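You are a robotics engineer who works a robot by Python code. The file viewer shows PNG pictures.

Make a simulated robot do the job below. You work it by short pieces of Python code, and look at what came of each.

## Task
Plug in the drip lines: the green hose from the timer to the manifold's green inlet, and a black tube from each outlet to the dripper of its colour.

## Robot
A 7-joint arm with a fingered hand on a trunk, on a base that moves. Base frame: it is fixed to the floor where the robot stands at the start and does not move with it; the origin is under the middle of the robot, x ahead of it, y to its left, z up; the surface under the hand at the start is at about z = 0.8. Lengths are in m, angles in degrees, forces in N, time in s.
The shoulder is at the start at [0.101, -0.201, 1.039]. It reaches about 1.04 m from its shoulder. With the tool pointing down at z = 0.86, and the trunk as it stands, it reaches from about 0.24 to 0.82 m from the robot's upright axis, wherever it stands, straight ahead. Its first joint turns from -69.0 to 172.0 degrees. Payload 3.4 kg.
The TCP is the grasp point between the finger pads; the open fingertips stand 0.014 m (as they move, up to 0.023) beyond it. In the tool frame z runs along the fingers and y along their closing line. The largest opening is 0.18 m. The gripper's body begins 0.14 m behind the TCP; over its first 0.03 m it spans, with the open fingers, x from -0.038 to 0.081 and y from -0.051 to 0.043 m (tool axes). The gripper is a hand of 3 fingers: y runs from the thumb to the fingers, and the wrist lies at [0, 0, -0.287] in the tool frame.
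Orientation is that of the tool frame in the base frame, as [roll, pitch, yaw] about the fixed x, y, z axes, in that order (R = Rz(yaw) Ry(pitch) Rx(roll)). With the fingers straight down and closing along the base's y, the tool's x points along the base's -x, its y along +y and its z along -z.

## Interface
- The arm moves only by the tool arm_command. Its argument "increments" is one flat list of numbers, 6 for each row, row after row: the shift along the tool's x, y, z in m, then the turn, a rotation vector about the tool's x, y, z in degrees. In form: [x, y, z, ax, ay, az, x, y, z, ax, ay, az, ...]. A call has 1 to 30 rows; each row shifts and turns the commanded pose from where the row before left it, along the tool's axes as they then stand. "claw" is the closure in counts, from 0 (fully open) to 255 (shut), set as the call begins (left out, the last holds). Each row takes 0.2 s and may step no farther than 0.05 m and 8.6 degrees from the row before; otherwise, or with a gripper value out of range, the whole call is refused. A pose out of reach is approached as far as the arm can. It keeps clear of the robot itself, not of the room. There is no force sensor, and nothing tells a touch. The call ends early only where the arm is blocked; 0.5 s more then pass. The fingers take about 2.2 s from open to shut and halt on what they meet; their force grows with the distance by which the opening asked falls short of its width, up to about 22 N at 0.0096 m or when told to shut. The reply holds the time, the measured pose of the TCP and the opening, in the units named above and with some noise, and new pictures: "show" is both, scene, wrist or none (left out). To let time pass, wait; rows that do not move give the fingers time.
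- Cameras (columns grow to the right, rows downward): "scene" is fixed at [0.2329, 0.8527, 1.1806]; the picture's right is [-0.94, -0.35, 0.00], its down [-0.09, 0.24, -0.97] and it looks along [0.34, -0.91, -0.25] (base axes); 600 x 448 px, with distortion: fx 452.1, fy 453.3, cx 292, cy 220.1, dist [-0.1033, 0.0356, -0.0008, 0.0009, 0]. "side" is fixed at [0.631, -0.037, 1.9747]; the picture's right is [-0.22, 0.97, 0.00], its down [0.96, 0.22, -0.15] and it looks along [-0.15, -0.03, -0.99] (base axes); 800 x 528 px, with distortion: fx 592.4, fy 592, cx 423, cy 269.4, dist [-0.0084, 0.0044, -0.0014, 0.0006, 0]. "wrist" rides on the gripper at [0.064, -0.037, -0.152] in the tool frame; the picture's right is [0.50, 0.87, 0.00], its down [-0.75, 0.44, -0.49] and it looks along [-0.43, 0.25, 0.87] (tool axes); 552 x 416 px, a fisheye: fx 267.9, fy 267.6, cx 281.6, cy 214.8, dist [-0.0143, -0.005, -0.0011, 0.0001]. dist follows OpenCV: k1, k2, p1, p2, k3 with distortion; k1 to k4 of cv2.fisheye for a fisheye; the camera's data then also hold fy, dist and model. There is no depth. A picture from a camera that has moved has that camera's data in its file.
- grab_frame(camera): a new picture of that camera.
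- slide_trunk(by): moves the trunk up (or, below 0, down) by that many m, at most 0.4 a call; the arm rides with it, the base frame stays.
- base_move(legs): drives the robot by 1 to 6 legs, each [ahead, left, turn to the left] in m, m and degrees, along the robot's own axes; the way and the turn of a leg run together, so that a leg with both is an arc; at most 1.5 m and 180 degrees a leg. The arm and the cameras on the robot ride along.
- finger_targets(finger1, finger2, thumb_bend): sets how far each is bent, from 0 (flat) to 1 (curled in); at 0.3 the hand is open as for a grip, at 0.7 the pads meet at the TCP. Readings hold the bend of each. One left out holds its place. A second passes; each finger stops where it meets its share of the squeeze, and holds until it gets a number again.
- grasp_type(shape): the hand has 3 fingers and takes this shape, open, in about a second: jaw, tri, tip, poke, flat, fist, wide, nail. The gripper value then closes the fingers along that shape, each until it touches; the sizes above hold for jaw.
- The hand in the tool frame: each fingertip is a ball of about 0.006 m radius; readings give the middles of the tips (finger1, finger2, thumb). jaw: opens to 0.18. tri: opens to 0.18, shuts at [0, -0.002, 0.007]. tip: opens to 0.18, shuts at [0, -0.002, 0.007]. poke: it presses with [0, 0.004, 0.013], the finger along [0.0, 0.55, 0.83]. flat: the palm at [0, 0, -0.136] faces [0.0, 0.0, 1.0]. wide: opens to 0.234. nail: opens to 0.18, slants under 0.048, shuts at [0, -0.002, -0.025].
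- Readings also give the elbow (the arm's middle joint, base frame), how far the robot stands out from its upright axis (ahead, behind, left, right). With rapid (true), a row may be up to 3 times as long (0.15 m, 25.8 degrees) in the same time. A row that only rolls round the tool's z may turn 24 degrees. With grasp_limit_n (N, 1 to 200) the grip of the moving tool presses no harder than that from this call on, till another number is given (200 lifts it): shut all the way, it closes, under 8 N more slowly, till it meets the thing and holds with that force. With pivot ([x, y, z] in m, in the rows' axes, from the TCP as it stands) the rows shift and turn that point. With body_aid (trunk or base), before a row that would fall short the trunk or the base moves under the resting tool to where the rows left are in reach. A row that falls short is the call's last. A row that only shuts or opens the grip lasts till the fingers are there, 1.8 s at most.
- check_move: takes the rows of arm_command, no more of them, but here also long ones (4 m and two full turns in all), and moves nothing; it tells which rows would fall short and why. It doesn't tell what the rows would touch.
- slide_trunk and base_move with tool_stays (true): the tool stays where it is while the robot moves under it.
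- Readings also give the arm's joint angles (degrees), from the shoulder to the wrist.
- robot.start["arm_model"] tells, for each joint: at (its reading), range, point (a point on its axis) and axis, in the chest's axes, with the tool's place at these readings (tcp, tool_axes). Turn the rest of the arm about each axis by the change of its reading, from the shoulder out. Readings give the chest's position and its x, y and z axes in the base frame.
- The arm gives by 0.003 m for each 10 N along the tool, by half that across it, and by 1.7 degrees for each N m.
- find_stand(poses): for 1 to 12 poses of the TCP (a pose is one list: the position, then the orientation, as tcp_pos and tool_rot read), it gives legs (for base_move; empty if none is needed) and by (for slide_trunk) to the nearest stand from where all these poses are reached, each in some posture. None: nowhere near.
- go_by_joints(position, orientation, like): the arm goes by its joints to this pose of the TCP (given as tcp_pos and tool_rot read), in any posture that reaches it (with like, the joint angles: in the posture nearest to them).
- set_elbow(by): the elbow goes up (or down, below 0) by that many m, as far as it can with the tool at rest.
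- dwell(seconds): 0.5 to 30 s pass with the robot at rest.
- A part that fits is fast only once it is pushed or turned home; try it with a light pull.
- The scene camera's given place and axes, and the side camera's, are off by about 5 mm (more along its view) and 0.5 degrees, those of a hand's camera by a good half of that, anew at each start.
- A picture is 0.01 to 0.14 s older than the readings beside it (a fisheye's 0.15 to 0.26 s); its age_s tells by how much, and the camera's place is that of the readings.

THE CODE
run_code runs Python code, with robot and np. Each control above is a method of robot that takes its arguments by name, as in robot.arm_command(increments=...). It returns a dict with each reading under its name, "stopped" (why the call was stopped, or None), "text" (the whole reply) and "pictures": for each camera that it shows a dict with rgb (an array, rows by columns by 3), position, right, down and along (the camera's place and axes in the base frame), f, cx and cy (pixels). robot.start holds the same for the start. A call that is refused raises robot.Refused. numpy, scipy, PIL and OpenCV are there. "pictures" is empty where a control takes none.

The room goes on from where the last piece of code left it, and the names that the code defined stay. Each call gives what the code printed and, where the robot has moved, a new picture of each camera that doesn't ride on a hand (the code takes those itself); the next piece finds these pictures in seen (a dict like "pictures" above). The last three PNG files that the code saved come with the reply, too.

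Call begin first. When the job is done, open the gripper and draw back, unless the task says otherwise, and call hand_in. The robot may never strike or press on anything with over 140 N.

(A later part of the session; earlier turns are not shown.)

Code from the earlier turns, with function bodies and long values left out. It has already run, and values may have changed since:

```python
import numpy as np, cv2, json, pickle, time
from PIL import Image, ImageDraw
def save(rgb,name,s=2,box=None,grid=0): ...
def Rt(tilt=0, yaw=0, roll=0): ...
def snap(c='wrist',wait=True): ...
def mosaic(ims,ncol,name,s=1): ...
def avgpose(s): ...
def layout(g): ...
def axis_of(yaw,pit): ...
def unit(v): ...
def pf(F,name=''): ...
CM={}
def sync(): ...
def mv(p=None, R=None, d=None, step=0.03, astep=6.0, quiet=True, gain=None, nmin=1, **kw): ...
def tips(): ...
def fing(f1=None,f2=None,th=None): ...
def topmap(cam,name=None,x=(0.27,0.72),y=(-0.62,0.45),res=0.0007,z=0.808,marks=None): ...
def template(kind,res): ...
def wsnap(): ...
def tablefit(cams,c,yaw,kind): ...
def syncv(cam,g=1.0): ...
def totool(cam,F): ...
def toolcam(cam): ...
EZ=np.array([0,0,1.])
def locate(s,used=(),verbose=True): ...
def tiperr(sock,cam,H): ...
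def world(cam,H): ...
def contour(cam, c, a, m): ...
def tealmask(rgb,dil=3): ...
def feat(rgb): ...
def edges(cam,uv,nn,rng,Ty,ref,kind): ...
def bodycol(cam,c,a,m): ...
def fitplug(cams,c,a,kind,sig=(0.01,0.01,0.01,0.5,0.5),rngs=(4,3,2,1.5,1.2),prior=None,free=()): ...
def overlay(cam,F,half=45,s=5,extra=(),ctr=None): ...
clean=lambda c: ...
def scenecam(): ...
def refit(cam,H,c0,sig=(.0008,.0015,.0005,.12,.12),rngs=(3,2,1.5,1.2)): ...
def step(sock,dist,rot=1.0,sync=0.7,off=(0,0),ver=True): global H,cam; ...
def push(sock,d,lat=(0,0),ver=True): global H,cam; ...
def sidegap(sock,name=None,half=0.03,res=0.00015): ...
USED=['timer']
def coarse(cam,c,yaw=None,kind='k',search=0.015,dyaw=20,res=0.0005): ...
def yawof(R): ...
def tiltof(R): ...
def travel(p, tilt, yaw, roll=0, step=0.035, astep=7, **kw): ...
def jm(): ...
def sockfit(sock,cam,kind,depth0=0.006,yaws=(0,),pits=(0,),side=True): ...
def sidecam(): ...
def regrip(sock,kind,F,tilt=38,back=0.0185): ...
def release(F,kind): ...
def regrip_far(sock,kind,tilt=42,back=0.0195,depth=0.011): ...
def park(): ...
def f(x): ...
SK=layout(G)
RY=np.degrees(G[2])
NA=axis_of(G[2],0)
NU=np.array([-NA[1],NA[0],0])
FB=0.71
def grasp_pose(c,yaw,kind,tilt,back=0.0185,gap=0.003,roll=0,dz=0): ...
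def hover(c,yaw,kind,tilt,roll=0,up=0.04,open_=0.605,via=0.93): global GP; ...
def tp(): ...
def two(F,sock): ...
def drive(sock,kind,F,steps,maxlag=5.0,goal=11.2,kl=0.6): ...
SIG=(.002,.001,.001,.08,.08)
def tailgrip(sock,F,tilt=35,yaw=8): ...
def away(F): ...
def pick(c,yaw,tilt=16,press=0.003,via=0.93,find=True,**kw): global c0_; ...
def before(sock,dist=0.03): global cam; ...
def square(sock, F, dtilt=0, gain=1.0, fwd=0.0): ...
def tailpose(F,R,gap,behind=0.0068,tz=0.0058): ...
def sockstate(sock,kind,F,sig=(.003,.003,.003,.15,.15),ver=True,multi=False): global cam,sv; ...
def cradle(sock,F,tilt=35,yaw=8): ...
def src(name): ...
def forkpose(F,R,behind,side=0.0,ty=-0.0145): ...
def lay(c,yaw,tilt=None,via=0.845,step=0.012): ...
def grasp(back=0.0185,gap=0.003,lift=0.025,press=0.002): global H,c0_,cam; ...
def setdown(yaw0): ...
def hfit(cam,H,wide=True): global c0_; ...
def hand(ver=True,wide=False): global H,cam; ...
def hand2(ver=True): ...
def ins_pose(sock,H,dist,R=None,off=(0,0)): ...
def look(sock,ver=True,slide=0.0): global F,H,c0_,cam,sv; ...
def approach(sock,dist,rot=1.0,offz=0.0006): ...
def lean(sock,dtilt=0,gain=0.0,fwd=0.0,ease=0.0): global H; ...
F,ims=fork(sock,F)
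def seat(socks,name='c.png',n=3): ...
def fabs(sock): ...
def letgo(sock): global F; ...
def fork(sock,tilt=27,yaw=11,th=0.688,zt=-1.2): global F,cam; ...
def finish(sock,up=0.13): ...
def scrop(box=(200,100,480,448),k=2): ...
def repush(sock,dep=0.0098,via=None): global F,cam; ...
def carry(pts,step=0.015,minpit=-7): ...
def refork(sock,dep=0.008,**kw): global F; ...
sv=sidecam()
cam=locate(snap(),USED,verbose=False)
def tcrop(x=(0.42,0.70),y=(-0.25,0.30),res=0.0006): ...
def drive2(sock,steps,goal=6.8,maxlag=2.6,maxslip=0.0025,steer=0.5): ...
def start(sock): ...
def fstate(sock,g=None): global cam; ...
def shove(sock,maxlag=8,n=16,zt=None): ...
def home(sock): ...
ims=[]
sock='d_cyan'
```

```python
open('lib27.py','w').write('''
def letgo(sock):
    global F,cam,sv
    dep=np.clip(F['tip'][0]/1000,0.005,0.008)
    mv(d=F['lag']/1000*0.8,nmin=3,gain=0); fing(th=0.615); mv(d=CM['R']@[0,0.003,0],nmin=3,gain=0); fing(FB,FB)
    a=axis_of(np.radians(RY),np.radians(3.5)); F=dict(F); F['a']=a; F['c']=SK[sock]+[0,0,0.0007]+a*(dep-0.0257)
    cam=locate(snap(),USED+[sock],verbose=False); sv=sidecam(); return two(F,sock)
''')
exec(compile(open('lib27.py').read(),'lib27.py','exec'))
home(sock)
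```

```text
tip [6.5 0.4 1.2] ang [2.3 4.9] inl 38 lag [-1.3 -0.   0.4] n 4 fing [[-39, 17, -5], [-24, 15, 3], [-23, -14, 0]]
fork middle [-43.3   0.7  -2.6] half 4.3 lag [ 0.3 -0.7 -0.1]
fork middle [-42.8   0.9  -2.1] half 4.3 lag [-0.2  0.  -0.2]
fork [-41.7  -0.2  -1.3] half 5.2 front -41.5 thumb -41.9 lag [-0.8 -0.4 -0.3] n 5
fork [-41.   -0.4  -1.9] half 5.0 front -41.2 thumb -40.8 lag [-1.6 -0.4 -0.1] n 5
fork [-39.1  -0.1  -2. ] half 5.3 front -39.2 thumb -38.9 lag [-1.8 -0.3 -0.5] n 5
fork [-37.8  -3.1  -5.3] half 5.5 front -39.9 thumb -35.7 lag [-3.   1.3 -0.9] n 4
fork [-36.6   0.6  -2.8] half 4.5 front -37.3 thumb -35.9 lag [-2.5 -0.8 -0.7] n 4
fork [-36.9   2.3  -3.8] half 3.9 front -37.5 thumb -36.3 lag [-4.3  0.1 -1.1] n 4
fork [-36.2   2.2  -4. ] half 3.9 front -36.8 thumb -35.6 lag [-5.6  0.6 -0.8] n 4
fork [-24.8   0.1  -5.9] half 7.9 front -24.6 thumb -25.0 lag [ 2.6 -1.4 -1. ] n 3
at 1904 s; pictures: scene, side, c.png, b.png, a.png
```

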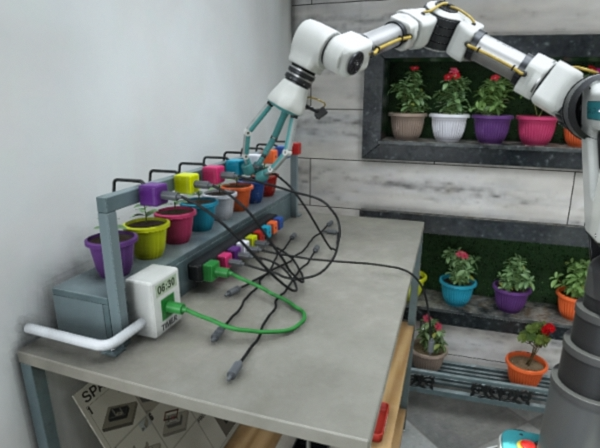

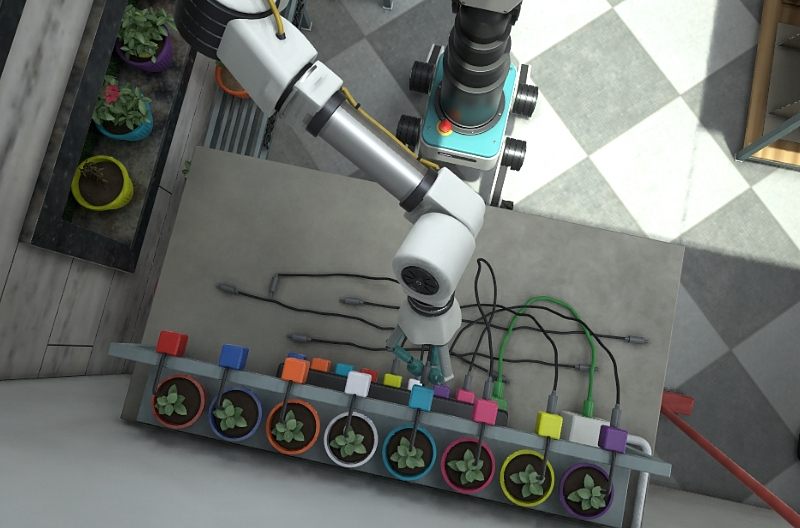

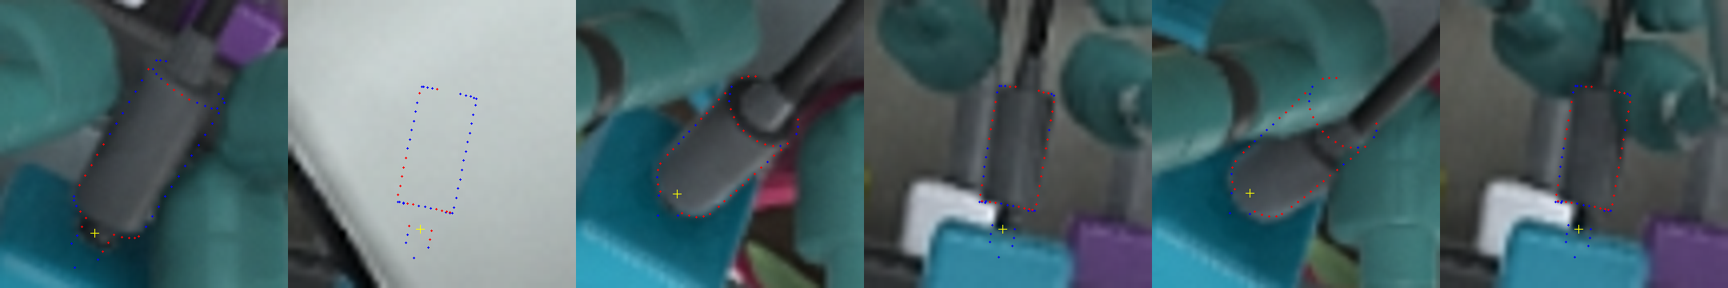

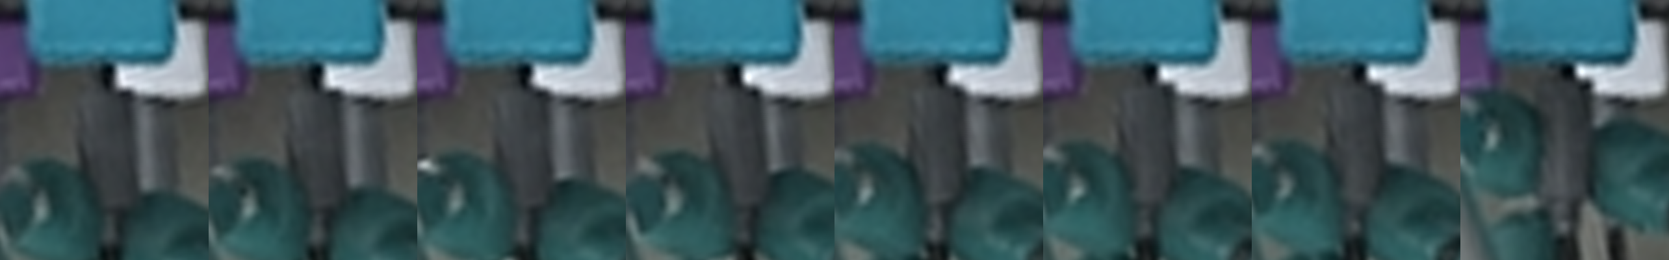

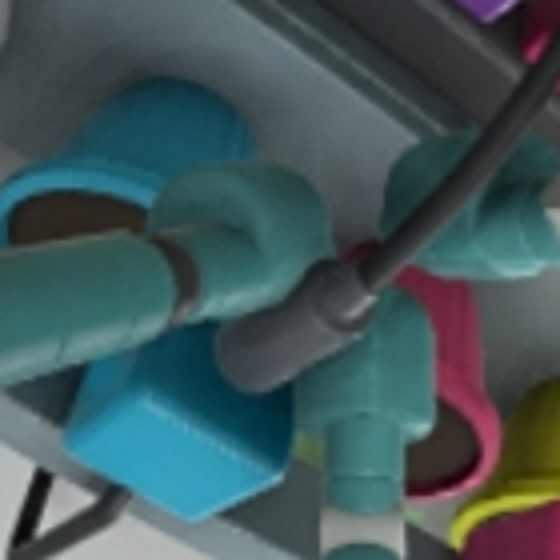

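```python
open('lib28.py','w').write('''
def fork(sock,tilt=27,yaw=10,th=0.70,zt=-0.8,up=0.0012):
    global F,cam
    R=Rt(tilt,RY+yaw); mv(forkpose(F,R,0.009,0.005),R,step=0.004,astep=3,gain=0); fing(0.66,FB)
    F=sockstate(sock,'k',F,sig=SIG,multi=True); syncv(cam); ims=[two(F,sock)]
    if F['tip'][0]<3.5 or abs(F['ang']).max()>12 or F['inl']<15: save(ims[0],'a.png',1.5); raise RuntimeError('check by eye')
    mv(forkpose(F,R,0.0085)+EZ*up,R,step=0.003,gain=0); fing(th=0.667); mv(d=-NU*0.0012,nmin=2,gain=0); fing(th=th)
    for i in range(2):
        cam=locate(snap(),USED+[sock],verbose=False); A=fabs(sock); mid=(A[1]+A[2])/2; print('fork middle',mid.round(1),'half %.1f'%((A[1,1]-A[2,1])/2),'lag',((cam['tp2']-CM['p'])*1000).round(1))
        mv(d=-NU*np.clip(mid[1]*0.7,-2,2)/1000+EZ*np.clip((zt-mid[2])*0.7,-2,2)/1000+NA*0.001,step=0.002,nmin=2,gain=0)
    cam=locate(snap(),USED+[sock],verbose=False); sv_=sidecam()
    ims.append(np.hstack([overlay(cam,F,36,5,extra=[SK[sock]]),overlay(sv_,F,22,8.2,extra=[SK[sock]])[:360,:360]]))
    return ims
def shove(sock,maxlag=7.2,n=18,zt=-0.9):
    g=[]; last=None; stall=0
    for i in range(n):
        mid,lag=fstate(sock,g); A=fabs(sock)
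        if (mid[0]>-34.0 and lag[0]<-5.2 and last is not None and mid[0]-last<0.8) or max(A[1,0],A[2,0])>-27.5: break
        fwd=0.002 if lag[0]>-5 else 0.0015
        lat=np.array([0,np.clip(-mid[1]*0.4,-.6,.6),np.clip((zt-mid[2])*0.4,-.6,.6)])/1000
        if abs(lag[1])>1.3 and lat[1]*lag[1]<0: lat[1]=0
        if (abs(lag[2])>1.2 or stall) and lat[2]*lag[2]<0: lat[2]=0
        if lag[0]<-maxlag:
            stall+=1; fwd=0.0007 if abs(lag[2])<0.9 and lag[0]>-8.5 else 0
            if stall>4: print('stuck'); break
            lat[2]=np.clip(lag[2]*0.6,-1.2,1.2)/1000; lat[1]=np.clip(lag[1]*0.4,-0.8,0.8)/1000
        last=mid[0]; mv(d=NA*fwd+lat,nmin=2,gain=0)
    mosaic(g[-8:],8,'b.png',0.65); save(np.array(Image.fromarray(cam['rgb']).crop((200,130,340,270)).resize((560,560),Image.BICUBIC)),'a.png',1)
def home(sock):
    i0=letgo(sock); ims=fork(sock); mosaic([i0]+ims,3,'c.png',0.8); shove(sock)
''')
exec(compile(open('lib28.py').read(),'lib28.py','exec'))
mv(d=-EZ*0.001,nmin=1,gain=0); refork(sock); shove(sock)
```

```text
tip [7.9 0.7 0.6] ang [1.1 2.2] inl 31 lag [ 0.1 -0.5  0.1] n 4 fing [[-27, 8, -12], [-12, 12, -4], [-8, -24, -6]]
tip [8.  0.2 1.1] ang [0.3 2.8] inl 36 lag [ 0.2 -0.5  0.5] n 4 fing [[-39, 15, -7], [-24, 12, 2], [-20, -16, -1]]
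fork middle [-41.    1.8  -0.3] half 7.2 lag [ 0.2 -0.8 -0. ]
fork middle [-40.    1.   -0.8] half 6.8 lag [ 0.  -0.8 -0.1]
fork [-39.3   1.2   0.5] half 6.4 front -39.3 thumb -39.4 lag [ 0.2 -0.3  0.8] n 5
fork [-38.4  -0.8   0.1] half 7.1 front -38.7 thumb -38.1 lag [-1.3 -0.3  1.3] n 5
fork [-37.3   0.2   0.2] half 7.1 front -37.6 thumb -37.0 lag [-2.2  0.3  1.3] n 5
fork [-37.4   0.6  -1.3] half 5.7 front -38.7 thumb -36.2 lag [-3.4 -0.8  1.6] n 5
fork [-37.1   0.8  -0.9] half 6.5 front -37.9 thumb -36.3 lag [-5.  -0.   1.3] n 5
fork [-37.7   0.7  -0.7] half 6.6 front -39.3 thumb -36.0 lag [-6.2  0.1  1.3] n 5
fork [-37.4   0.7  -0.8] half 6.6 front -39.0 thumb -35.7 lag [-7.4  0.3  1.2] n 5
fork [-37.4   0.7  -0.9] half 6.6 front -39.0 thumb -35.7 lag [-7.4  0.2  0.4] n 5
fork [-36.9   0.4   0.2] half 6.6 front -38.6 thumb -35.3 lag [-7.7 -0.   0.3] n 5
fork [-36.6   0.4   0.1] half 6.6 front -38.3 thumb -35.0 lag [-8.1 -0.   0. ] n 5
fork [-36.6   0.4   0. ] half 6.6 front -38.3 thumb -35.0 lag [-8.8  0.  -0.1] n 5
stuck
at 1942 s; pictures: scene, side, c.png, b.png, a.png
```

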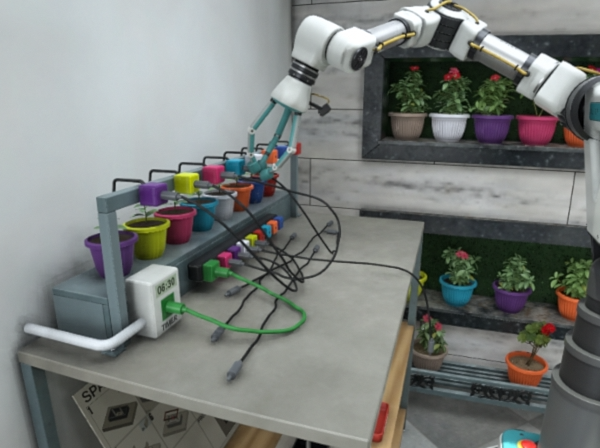

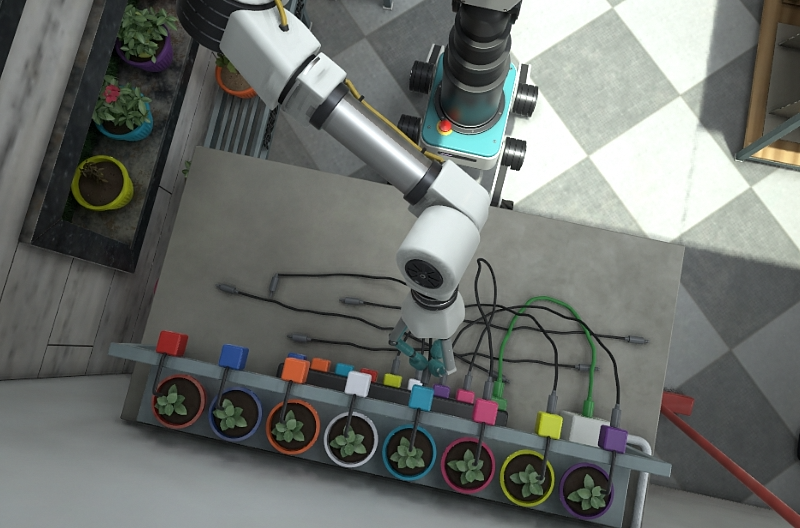

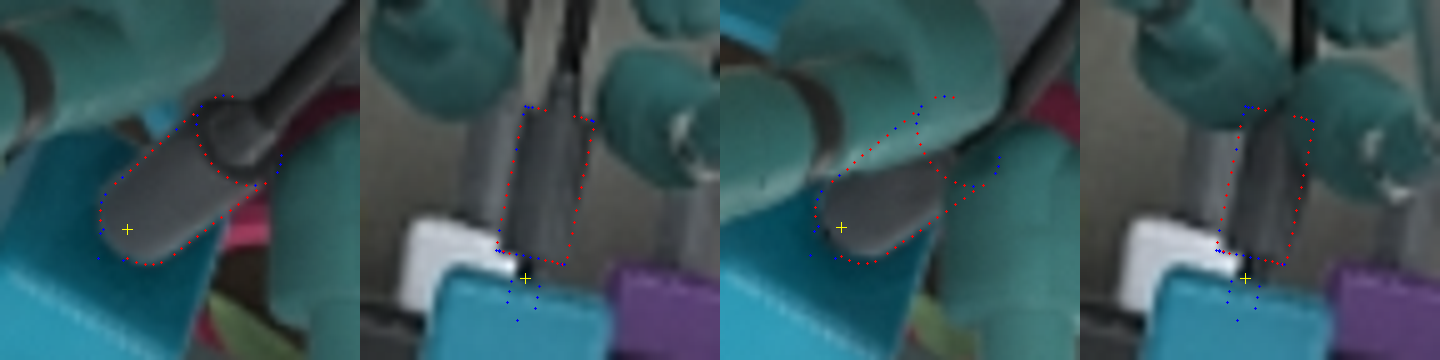

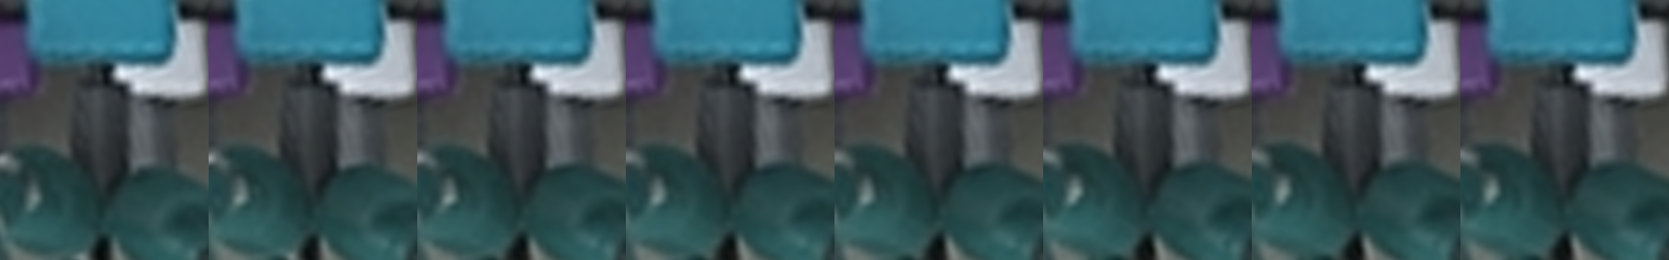

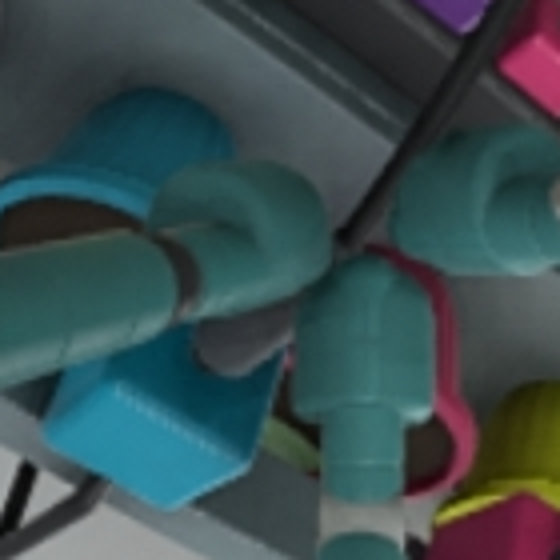

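```python
g=[]; mv(d=-NA*0.0012,nmin=2,gain=0)
for i in range(5):
    mv(d=EZ*0.001,nmin=2,gain=0); mid,lag=fstate(sock,g)
    if mid[0]>-34.5: break
mosaic(g,8,'b.png',0.8); save(np.array(Image.fromarray(cam['rgb']).crop((200,130,340,270)).resize((560,560),Image.BICUBIC)),'a.png',1)
```

```text
fork [-36.6   0.1  -0.6] half 6.9 front -38.3 thumb -34.8 lag [-7.6  0.  -1. ] n 5
fork [-36.6   0.1  -0.4] half 6.9 front -38.4 thumb -34.8 lag [-7.7  0.  -1.8] n 5
fork [-36.5   0.    0.4] half 6.9 front -38.3 thumb -34.8 lag [-7.6 -0.1 -2. ] n 5
fork [-36.3  -0.1   1. ] half 6.9 front -38.1 thumb -34.6 lag [-7.4 -0.2 -2.4] n 5
fork [-32.8  -0.1   1.7] half 6.8 front -34.4 thumb -31.2 lag [-4.  -0.  -1.9] n 5
at 1948 s; pictures: scene, side, a.png
```

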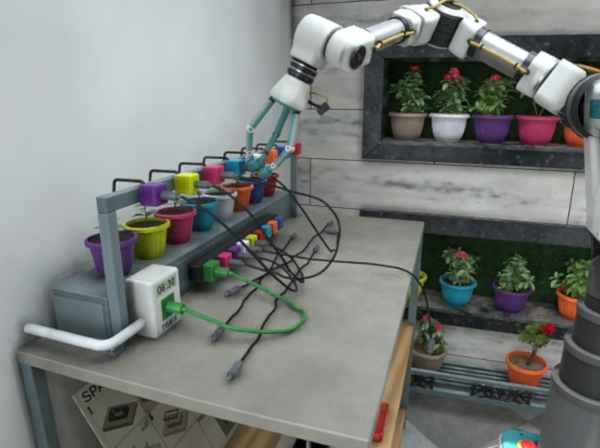

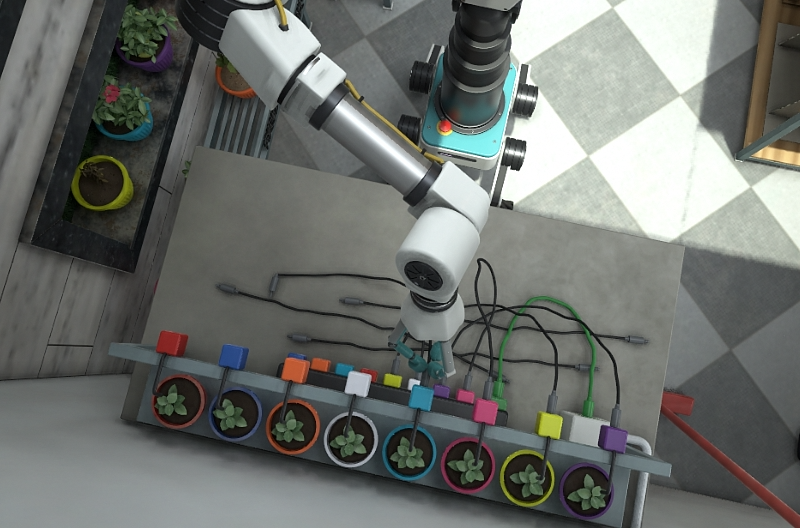

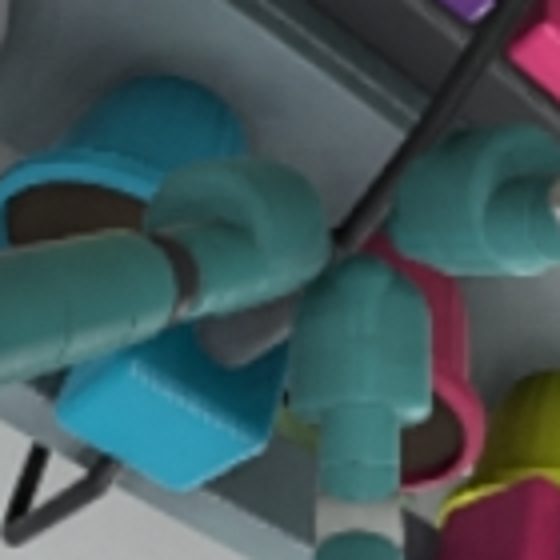

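```python
t=open('lib28.py').read()
t=t.replace("g=[]; last=None; stall=0","g=[]; last=None; stall=0; zs=[]").replace("        fwd=0.002 if lag[0]>-5 else 0.0015\n","        fwd=0.002 if lag[0]>-5 else 0.0015\n        if not stall: zs.append(lag[2])\n")
t=t.replace("stall+=1; fwd=0.0007 if abs(lag[2])<0.9 and lag[0]>-8.5 else 0","stall+=1; fwd=0").replace("if stall>4:","if stall>6:").replace("lat[2]=np.clip(lag[2]*0.6,-1.2,1.2)/1000;","lat[2]=0.001*np.sign(np.mean(zs[-5:]));").replace("maxlag=7.2,n=18","maxlag=6.6,n=20")
t=t.replace("        if (abs(lag[2])>1.2 or stall) and lat[2]*lag[2]<0: lat[2]=0\n","        if (abs(lag[2])>1.0 and lat[2]*lag[2]<0) or stall: lat[2]=0\n").replace("up=0.0012","up=0.0005")
open('lib28.py','w').write(t); exec(compile(t,'lib28.py','exec'))
mv(d=NA*0.0018-EZ*0.0008,nmin=2,gain=0); fstate(sock); finish(sock)
travel([0.54,-0.03,1.14],10,0); travel([0.40,0.12,1.13],5,0); seat(['d_cyan','m_white','d_pink']); topmap(sidecam(),'b.png')
```

```text
fork [-32.5  -0.    1.9] half 7.0 front -33.9 thumb -31.2 lag [-5.8 -0.1 -1.1] n 5
d_cyan tail end 35.7 (contrast 51)
d_cyan tail end 35.7 (contrast 76)
m_white tail end 36.0 (contrast 38)
d_pink tail end 35.4 (contrast 58)
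at 1961 s; pictures: scene, side, c.png, b.png
```

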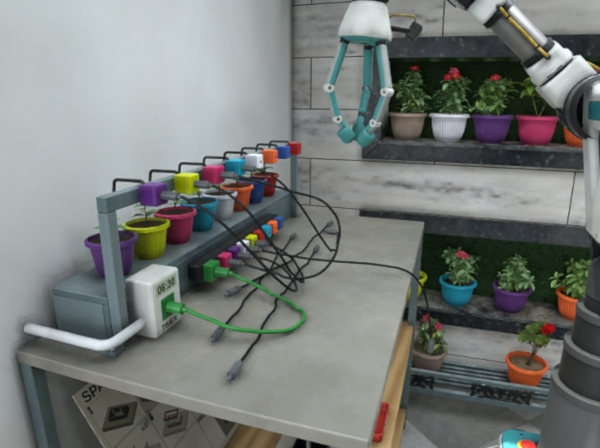

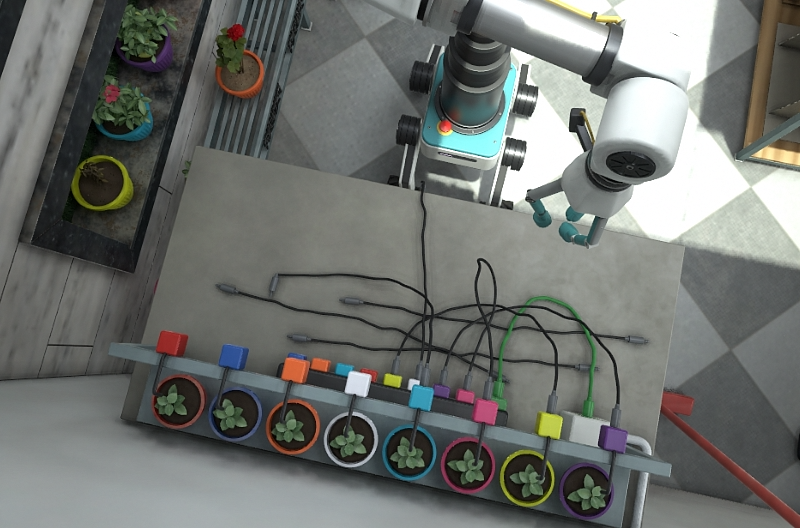

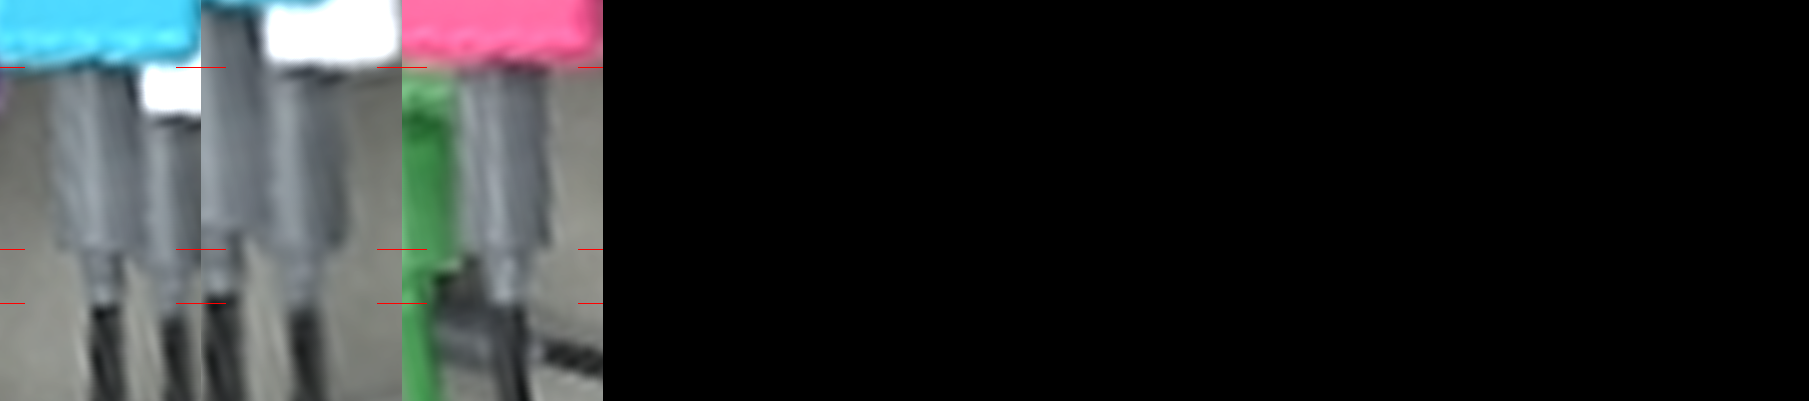

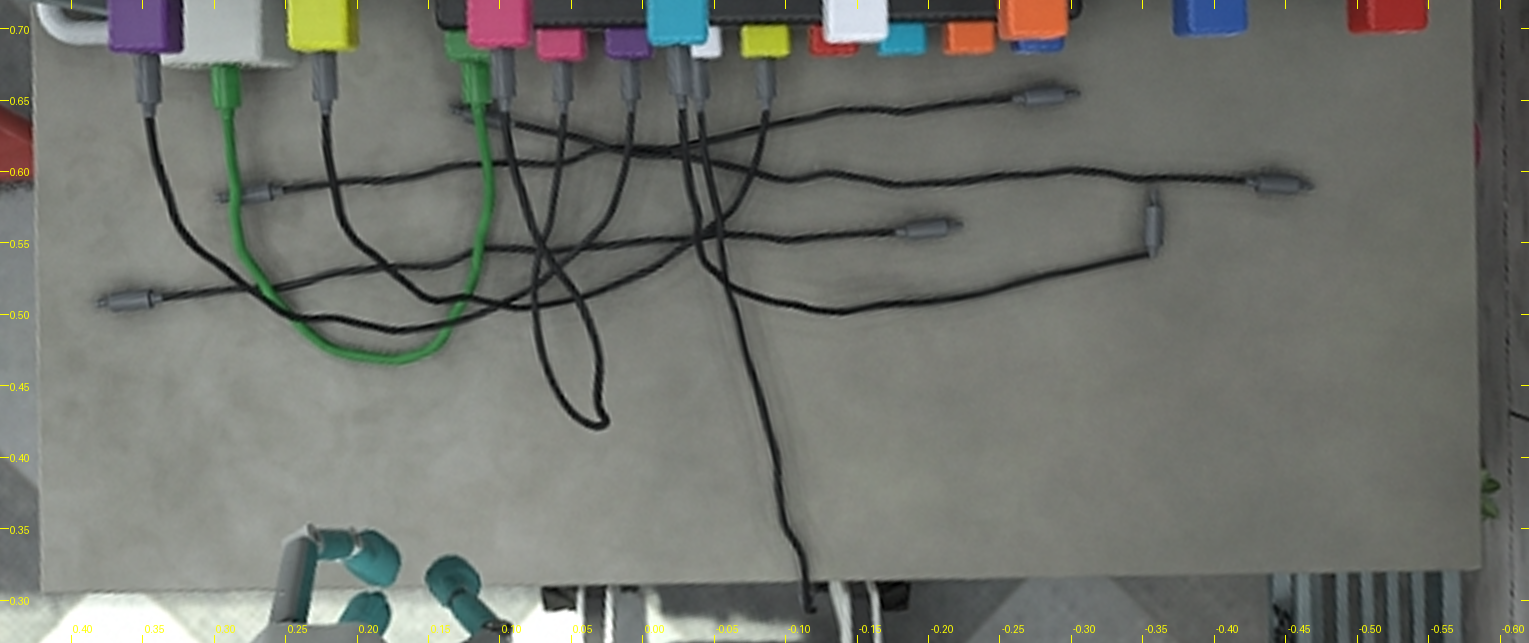

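```python
import inspect, types
names=[k for k,v in globals().items() if isinstance(v,types.FunctionType)]
print(names)
import glob,os
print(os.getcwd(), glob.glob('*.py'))
topmap(sidecam(),'b.png')
```

```text
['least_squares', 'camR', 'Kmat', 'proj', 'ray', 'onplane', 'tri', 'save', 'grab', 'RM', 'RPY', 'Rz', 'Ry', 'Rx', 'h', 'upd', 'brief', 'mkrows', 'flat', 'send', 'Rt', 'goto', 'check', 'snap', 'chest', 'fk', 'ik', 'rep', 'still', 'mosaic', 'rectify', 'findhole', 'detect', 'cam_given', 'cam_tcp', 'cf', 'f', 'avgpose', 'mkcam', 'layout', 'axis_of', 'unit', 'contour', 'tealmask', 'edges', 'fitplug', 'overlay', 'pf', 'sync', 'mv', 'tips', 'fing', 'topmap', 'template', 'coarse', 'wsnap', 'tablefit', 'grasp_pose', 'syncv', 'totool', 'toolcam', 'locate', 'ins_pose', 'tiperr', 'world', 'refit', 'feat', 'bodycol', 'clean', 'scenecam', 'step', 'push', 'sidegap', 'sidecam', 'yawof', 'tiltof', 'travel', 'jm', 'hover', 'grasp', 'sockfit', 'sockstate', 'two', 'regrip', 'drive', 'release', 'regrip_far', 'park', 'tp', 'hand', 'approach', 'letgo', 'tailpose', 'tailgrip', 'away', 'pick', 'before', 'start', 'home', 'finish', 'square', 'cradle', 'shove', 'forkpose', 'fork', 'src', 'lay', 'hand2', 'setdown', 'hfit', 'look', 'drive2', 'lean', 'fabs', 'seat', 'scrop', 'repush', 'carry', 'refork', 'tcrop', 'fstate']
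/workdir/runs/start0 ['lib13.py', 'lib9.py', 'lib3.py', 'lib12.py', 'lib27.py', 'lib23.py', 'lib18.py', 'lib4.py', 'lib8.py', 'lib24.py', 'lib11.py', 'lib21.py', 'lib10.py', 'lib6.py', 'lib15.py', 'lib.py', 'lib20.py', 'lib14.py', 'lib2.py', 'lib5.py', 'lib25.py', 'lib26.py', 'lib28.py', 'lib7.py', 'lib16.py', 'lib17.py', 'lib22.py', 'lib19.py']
at 1961 s; pictures: b.png
```

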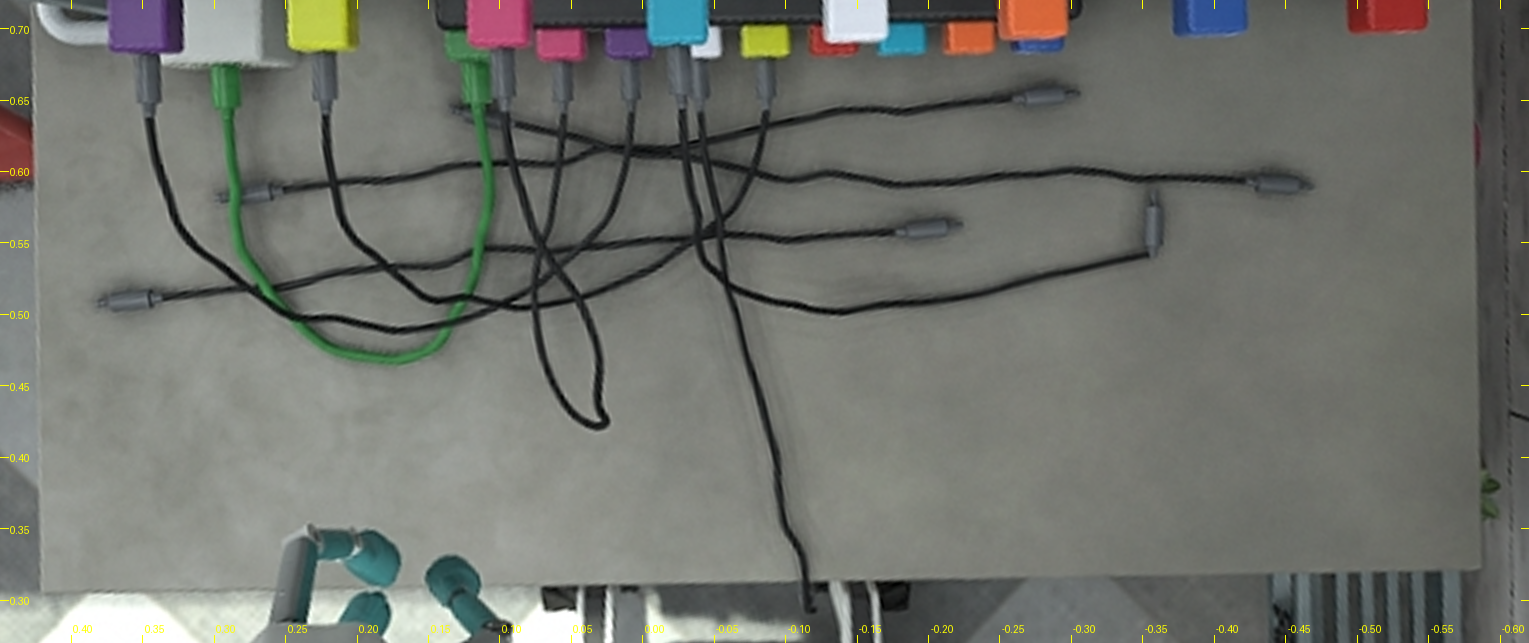

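```python
import re
def getsrc(name):
    files=sorted(glob.glob('lib*.py'),key=lambda s:int(re.findall(r'\d+',s)[0]) if re.findall(r'\d+',s) else 1)
    out=None
    for fn in files:
        t=open(fn).read()
        m=list(re.finditer(r'^def '+name+r'\(.*?(?=^\S|\Z)',t,flags=re.S|re.M))
        for mm in m:
            # take the def plus its indented body
            s=t[mm.start():]
            lines=s.split('\n'); body=[lines[0]]
            for l in lines[1:]:
                if l and not l[0].isspace(): break
                body.append(l)
            out=(fn,'\n'.join(body))
    return out
for n in ['pick','hover','grasp','grasp_pose','tablefit','hand','carry','travel','mv','before','start','home','letgo','fork','forkpose','shove','finish','fstate','refork']:
    s=getsrc(n)
    print('#',n, s[0] if s else None); print(s[1] if s else '')
```

```text
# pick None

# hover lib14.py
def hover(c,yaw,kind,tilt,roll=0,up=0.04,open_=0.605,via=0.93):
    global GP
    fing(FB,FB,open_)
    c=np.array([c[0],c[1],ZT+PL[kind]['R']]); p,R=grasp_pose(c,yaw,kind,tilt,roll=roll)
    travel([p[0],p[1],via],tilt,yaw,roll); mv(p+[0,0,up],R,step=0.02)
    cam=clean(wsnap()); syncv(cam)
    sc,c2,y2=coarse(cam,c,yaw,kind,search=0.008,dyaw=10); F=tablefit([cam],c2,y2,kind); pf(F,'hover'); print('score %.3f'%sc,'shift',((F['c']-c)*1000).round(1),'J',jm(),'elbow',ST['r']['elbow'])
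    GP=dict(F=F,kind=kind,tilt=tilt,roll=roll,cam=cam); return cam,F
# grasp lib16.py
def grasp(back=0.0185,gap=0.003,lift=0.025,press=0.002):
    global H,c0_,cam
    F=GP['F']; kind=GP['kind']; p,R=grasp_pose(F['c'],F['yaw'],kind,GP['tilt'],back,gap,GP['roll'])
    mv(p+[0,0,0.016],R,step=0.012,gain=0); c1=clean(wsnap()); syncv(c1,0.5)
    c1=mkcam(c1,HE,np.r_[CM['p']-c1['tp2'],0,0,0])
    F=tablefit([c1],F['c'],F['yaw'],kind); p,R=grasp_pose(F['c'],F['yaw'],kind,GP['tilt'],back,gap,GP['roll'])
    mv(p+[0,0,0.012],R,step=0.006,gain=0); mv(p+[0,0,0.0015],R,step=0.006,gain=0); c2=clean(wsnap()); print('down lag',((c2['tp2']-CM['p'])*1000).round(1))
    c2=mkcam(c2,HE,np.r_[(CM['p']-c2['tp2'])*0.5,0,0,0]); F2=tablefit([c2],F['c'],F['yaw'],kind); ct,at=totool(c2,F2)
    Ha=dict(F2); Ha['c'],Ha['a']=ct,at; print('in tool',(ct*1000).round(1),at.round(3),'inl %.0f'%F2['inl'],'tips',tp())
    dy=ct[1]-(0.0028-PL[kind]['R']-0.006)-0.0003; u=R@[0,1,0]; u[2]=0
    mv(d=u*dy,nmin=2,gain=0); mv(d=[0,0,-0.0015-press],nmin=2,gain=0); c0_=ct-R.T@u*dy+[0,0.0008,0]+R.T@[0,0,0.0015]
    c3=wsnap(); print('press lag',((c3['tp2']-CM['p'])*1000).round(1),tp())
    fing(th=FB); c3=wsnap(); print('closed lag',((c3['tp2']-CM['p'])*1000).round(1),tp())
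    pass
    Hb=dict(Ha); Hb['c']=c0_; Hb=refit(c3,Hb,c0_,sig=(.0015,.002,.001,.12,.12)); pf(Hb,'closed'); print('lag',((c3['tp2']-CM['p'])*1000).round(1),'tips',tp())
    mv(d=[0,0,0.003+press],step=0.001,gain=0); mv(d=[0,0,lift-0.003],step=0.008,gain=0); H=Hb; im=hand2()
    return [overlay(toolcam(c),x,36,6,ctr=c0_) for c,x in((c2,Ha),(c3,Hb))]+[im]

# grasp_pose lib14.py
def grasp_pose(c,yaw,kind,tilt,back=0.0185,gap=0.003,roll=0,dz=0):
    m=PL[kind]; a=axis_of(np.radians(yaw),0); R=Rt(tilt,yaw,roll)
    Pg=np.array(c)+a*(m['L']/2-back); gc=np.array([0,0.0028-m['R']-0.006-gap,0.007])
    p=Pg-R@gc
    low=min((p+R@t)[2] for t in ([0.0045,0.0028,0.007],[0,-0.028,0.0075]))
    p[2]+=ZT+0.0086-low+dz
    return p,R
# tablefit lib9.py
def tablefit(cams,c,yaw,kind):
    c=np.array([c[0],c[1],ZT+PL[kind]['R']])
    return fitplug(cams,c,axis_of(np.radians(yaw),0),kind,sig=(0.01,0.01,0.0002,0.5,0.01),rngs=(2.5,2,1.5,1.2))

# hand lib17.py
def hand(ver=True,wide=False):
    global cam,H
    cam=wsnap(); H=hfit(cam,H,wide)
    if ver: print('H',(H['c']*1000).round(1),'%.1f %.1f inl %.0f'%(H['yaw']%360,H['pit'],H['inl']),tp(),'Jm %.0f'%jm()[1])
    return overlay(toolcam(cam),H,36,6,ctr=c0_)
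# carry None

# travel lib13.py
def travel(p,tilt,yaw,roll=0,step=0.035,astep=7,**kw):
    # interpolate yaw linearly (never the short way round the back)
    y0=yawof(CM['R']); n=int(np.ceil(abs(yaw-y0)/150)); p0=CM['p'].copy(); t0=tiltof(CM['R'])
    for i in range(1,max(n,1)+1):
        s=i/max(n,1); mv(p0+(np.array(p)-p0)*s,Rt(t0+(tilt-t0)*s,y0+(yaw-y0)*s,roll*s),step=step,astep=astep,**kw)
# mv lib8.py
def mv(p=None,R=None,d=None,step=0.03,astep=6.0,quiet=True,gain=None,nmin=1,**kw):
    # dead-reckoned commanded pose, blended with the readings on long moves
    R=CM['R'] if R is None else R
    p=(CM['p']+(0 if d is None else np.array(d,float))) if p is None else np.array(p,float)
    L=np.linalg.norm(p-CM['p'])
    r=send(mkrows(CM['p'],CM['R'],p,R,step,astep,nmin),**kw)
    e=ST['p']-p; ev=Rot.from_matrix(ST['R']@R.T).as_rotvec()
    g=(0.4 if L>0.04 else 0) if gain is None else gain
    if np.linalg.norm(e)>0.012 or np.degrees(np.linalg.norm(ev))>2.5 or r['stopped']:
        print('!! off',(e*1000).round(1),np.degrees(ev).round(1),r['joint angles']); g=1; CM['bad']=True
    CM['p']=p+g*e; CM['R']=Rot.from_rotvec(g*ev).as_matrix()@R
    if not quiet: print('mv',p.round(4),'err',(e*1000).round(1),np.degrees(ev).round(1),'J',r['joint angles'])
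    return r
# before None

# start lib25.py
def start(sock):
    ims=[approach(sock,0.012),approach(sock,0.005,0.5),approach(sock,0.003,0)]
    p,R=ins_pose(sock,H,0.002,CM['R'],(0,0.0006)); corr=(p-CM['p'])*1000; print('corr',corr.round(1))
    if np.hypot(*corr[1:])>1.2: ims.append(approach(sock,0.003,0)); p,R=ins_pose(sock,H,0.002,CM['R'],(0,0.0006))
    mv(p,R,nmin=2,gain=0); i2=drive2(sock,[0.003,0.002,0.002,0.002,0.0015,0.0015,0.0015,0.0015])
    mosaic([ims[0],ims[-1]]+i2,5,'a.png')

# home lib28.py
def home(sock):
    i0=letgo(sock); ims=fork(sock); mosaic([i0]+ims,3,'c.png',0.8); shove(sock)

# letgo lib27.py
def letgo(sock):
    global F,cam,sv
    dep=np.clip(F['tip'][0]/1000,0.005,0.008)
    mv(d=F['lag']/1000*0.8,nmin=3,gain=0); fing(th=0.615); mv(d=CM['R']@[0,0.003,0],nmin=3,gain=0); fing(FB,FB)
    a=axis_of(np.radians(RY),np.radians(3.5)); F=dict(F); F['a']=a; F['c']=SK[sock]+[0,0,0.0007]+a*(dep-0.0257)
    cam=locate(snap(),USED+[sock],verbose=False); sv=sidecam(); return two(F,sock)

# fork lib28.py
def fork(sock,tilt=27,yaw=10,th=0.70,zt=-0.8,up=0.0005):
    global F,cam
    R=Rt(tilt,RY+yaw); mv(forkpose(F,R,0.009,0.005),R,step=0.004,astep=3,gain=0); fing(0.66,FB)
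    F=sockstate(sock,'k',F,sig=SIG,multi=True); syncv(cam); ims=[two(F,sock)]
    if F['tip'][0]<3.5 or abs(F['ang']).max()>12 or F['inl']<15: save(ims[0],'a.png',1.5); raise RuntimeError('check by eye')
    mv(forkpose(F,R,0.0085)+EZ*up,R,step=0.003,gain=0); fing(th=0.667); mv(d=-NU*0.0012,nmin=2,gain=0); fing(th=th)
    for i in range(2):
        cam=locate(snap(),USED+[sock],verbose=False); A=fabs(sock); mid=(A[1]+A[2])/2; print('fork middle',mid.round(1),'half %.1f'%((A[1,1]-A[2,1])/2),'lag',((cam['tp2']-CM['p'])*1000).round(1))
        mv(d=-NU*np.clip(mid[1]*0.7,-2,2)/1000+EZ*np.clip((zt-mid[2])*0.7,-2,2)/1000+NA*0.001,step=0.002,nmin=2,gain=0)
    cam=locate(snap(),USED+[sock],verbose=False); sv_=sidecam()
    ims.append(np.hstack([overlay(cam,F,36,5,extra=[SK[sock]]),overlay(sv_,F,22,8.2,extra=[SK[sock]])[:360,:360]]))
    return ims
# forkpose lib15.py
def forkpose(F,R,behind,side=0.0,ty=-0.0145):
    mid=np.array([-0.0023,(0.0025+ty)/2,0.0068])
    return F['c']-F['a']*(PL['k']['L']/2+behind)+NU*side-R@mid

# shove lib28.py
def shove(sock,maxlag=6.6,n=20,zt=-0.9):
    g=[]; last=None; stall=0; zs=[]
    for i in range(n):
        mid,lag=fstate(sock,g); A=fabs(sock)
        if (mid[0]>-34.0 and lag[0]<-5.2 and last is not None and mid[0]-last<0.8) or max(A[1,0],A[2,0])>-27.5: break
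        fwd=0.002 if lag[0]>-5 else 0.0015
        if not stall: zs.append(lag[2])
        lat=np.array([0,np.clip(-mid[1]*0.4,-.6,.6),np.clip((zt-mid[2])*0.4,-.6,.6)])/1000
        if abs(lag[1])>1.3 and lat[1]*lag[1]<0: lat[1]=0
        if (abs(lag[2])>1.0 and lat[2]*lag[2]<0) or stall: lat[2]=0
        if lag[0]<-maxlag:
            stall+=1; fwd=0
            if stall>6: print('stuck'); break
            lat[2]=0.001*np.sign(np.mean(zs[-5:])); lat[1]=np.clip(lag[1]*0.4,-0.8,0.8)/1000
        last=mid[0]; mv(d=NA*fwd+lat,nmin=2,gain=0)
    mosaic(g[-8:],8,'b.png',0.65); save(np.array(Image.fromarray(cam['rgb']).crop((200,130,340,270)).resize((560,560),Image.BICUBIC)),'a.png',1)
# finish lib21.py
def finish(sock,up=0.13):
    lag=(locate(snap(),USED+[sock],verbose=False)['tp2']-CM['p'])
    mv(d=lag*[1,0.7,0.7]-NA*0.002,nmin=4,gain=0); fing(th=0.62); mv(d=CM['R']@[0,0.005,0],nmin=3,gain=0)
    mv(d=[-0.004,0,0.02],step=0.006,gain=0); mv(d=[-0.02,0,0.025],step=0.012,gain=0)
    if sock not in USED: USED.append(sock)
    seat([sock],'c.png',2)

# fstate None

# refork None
at 1961 s; pictures: none, as the robot has not moved
```

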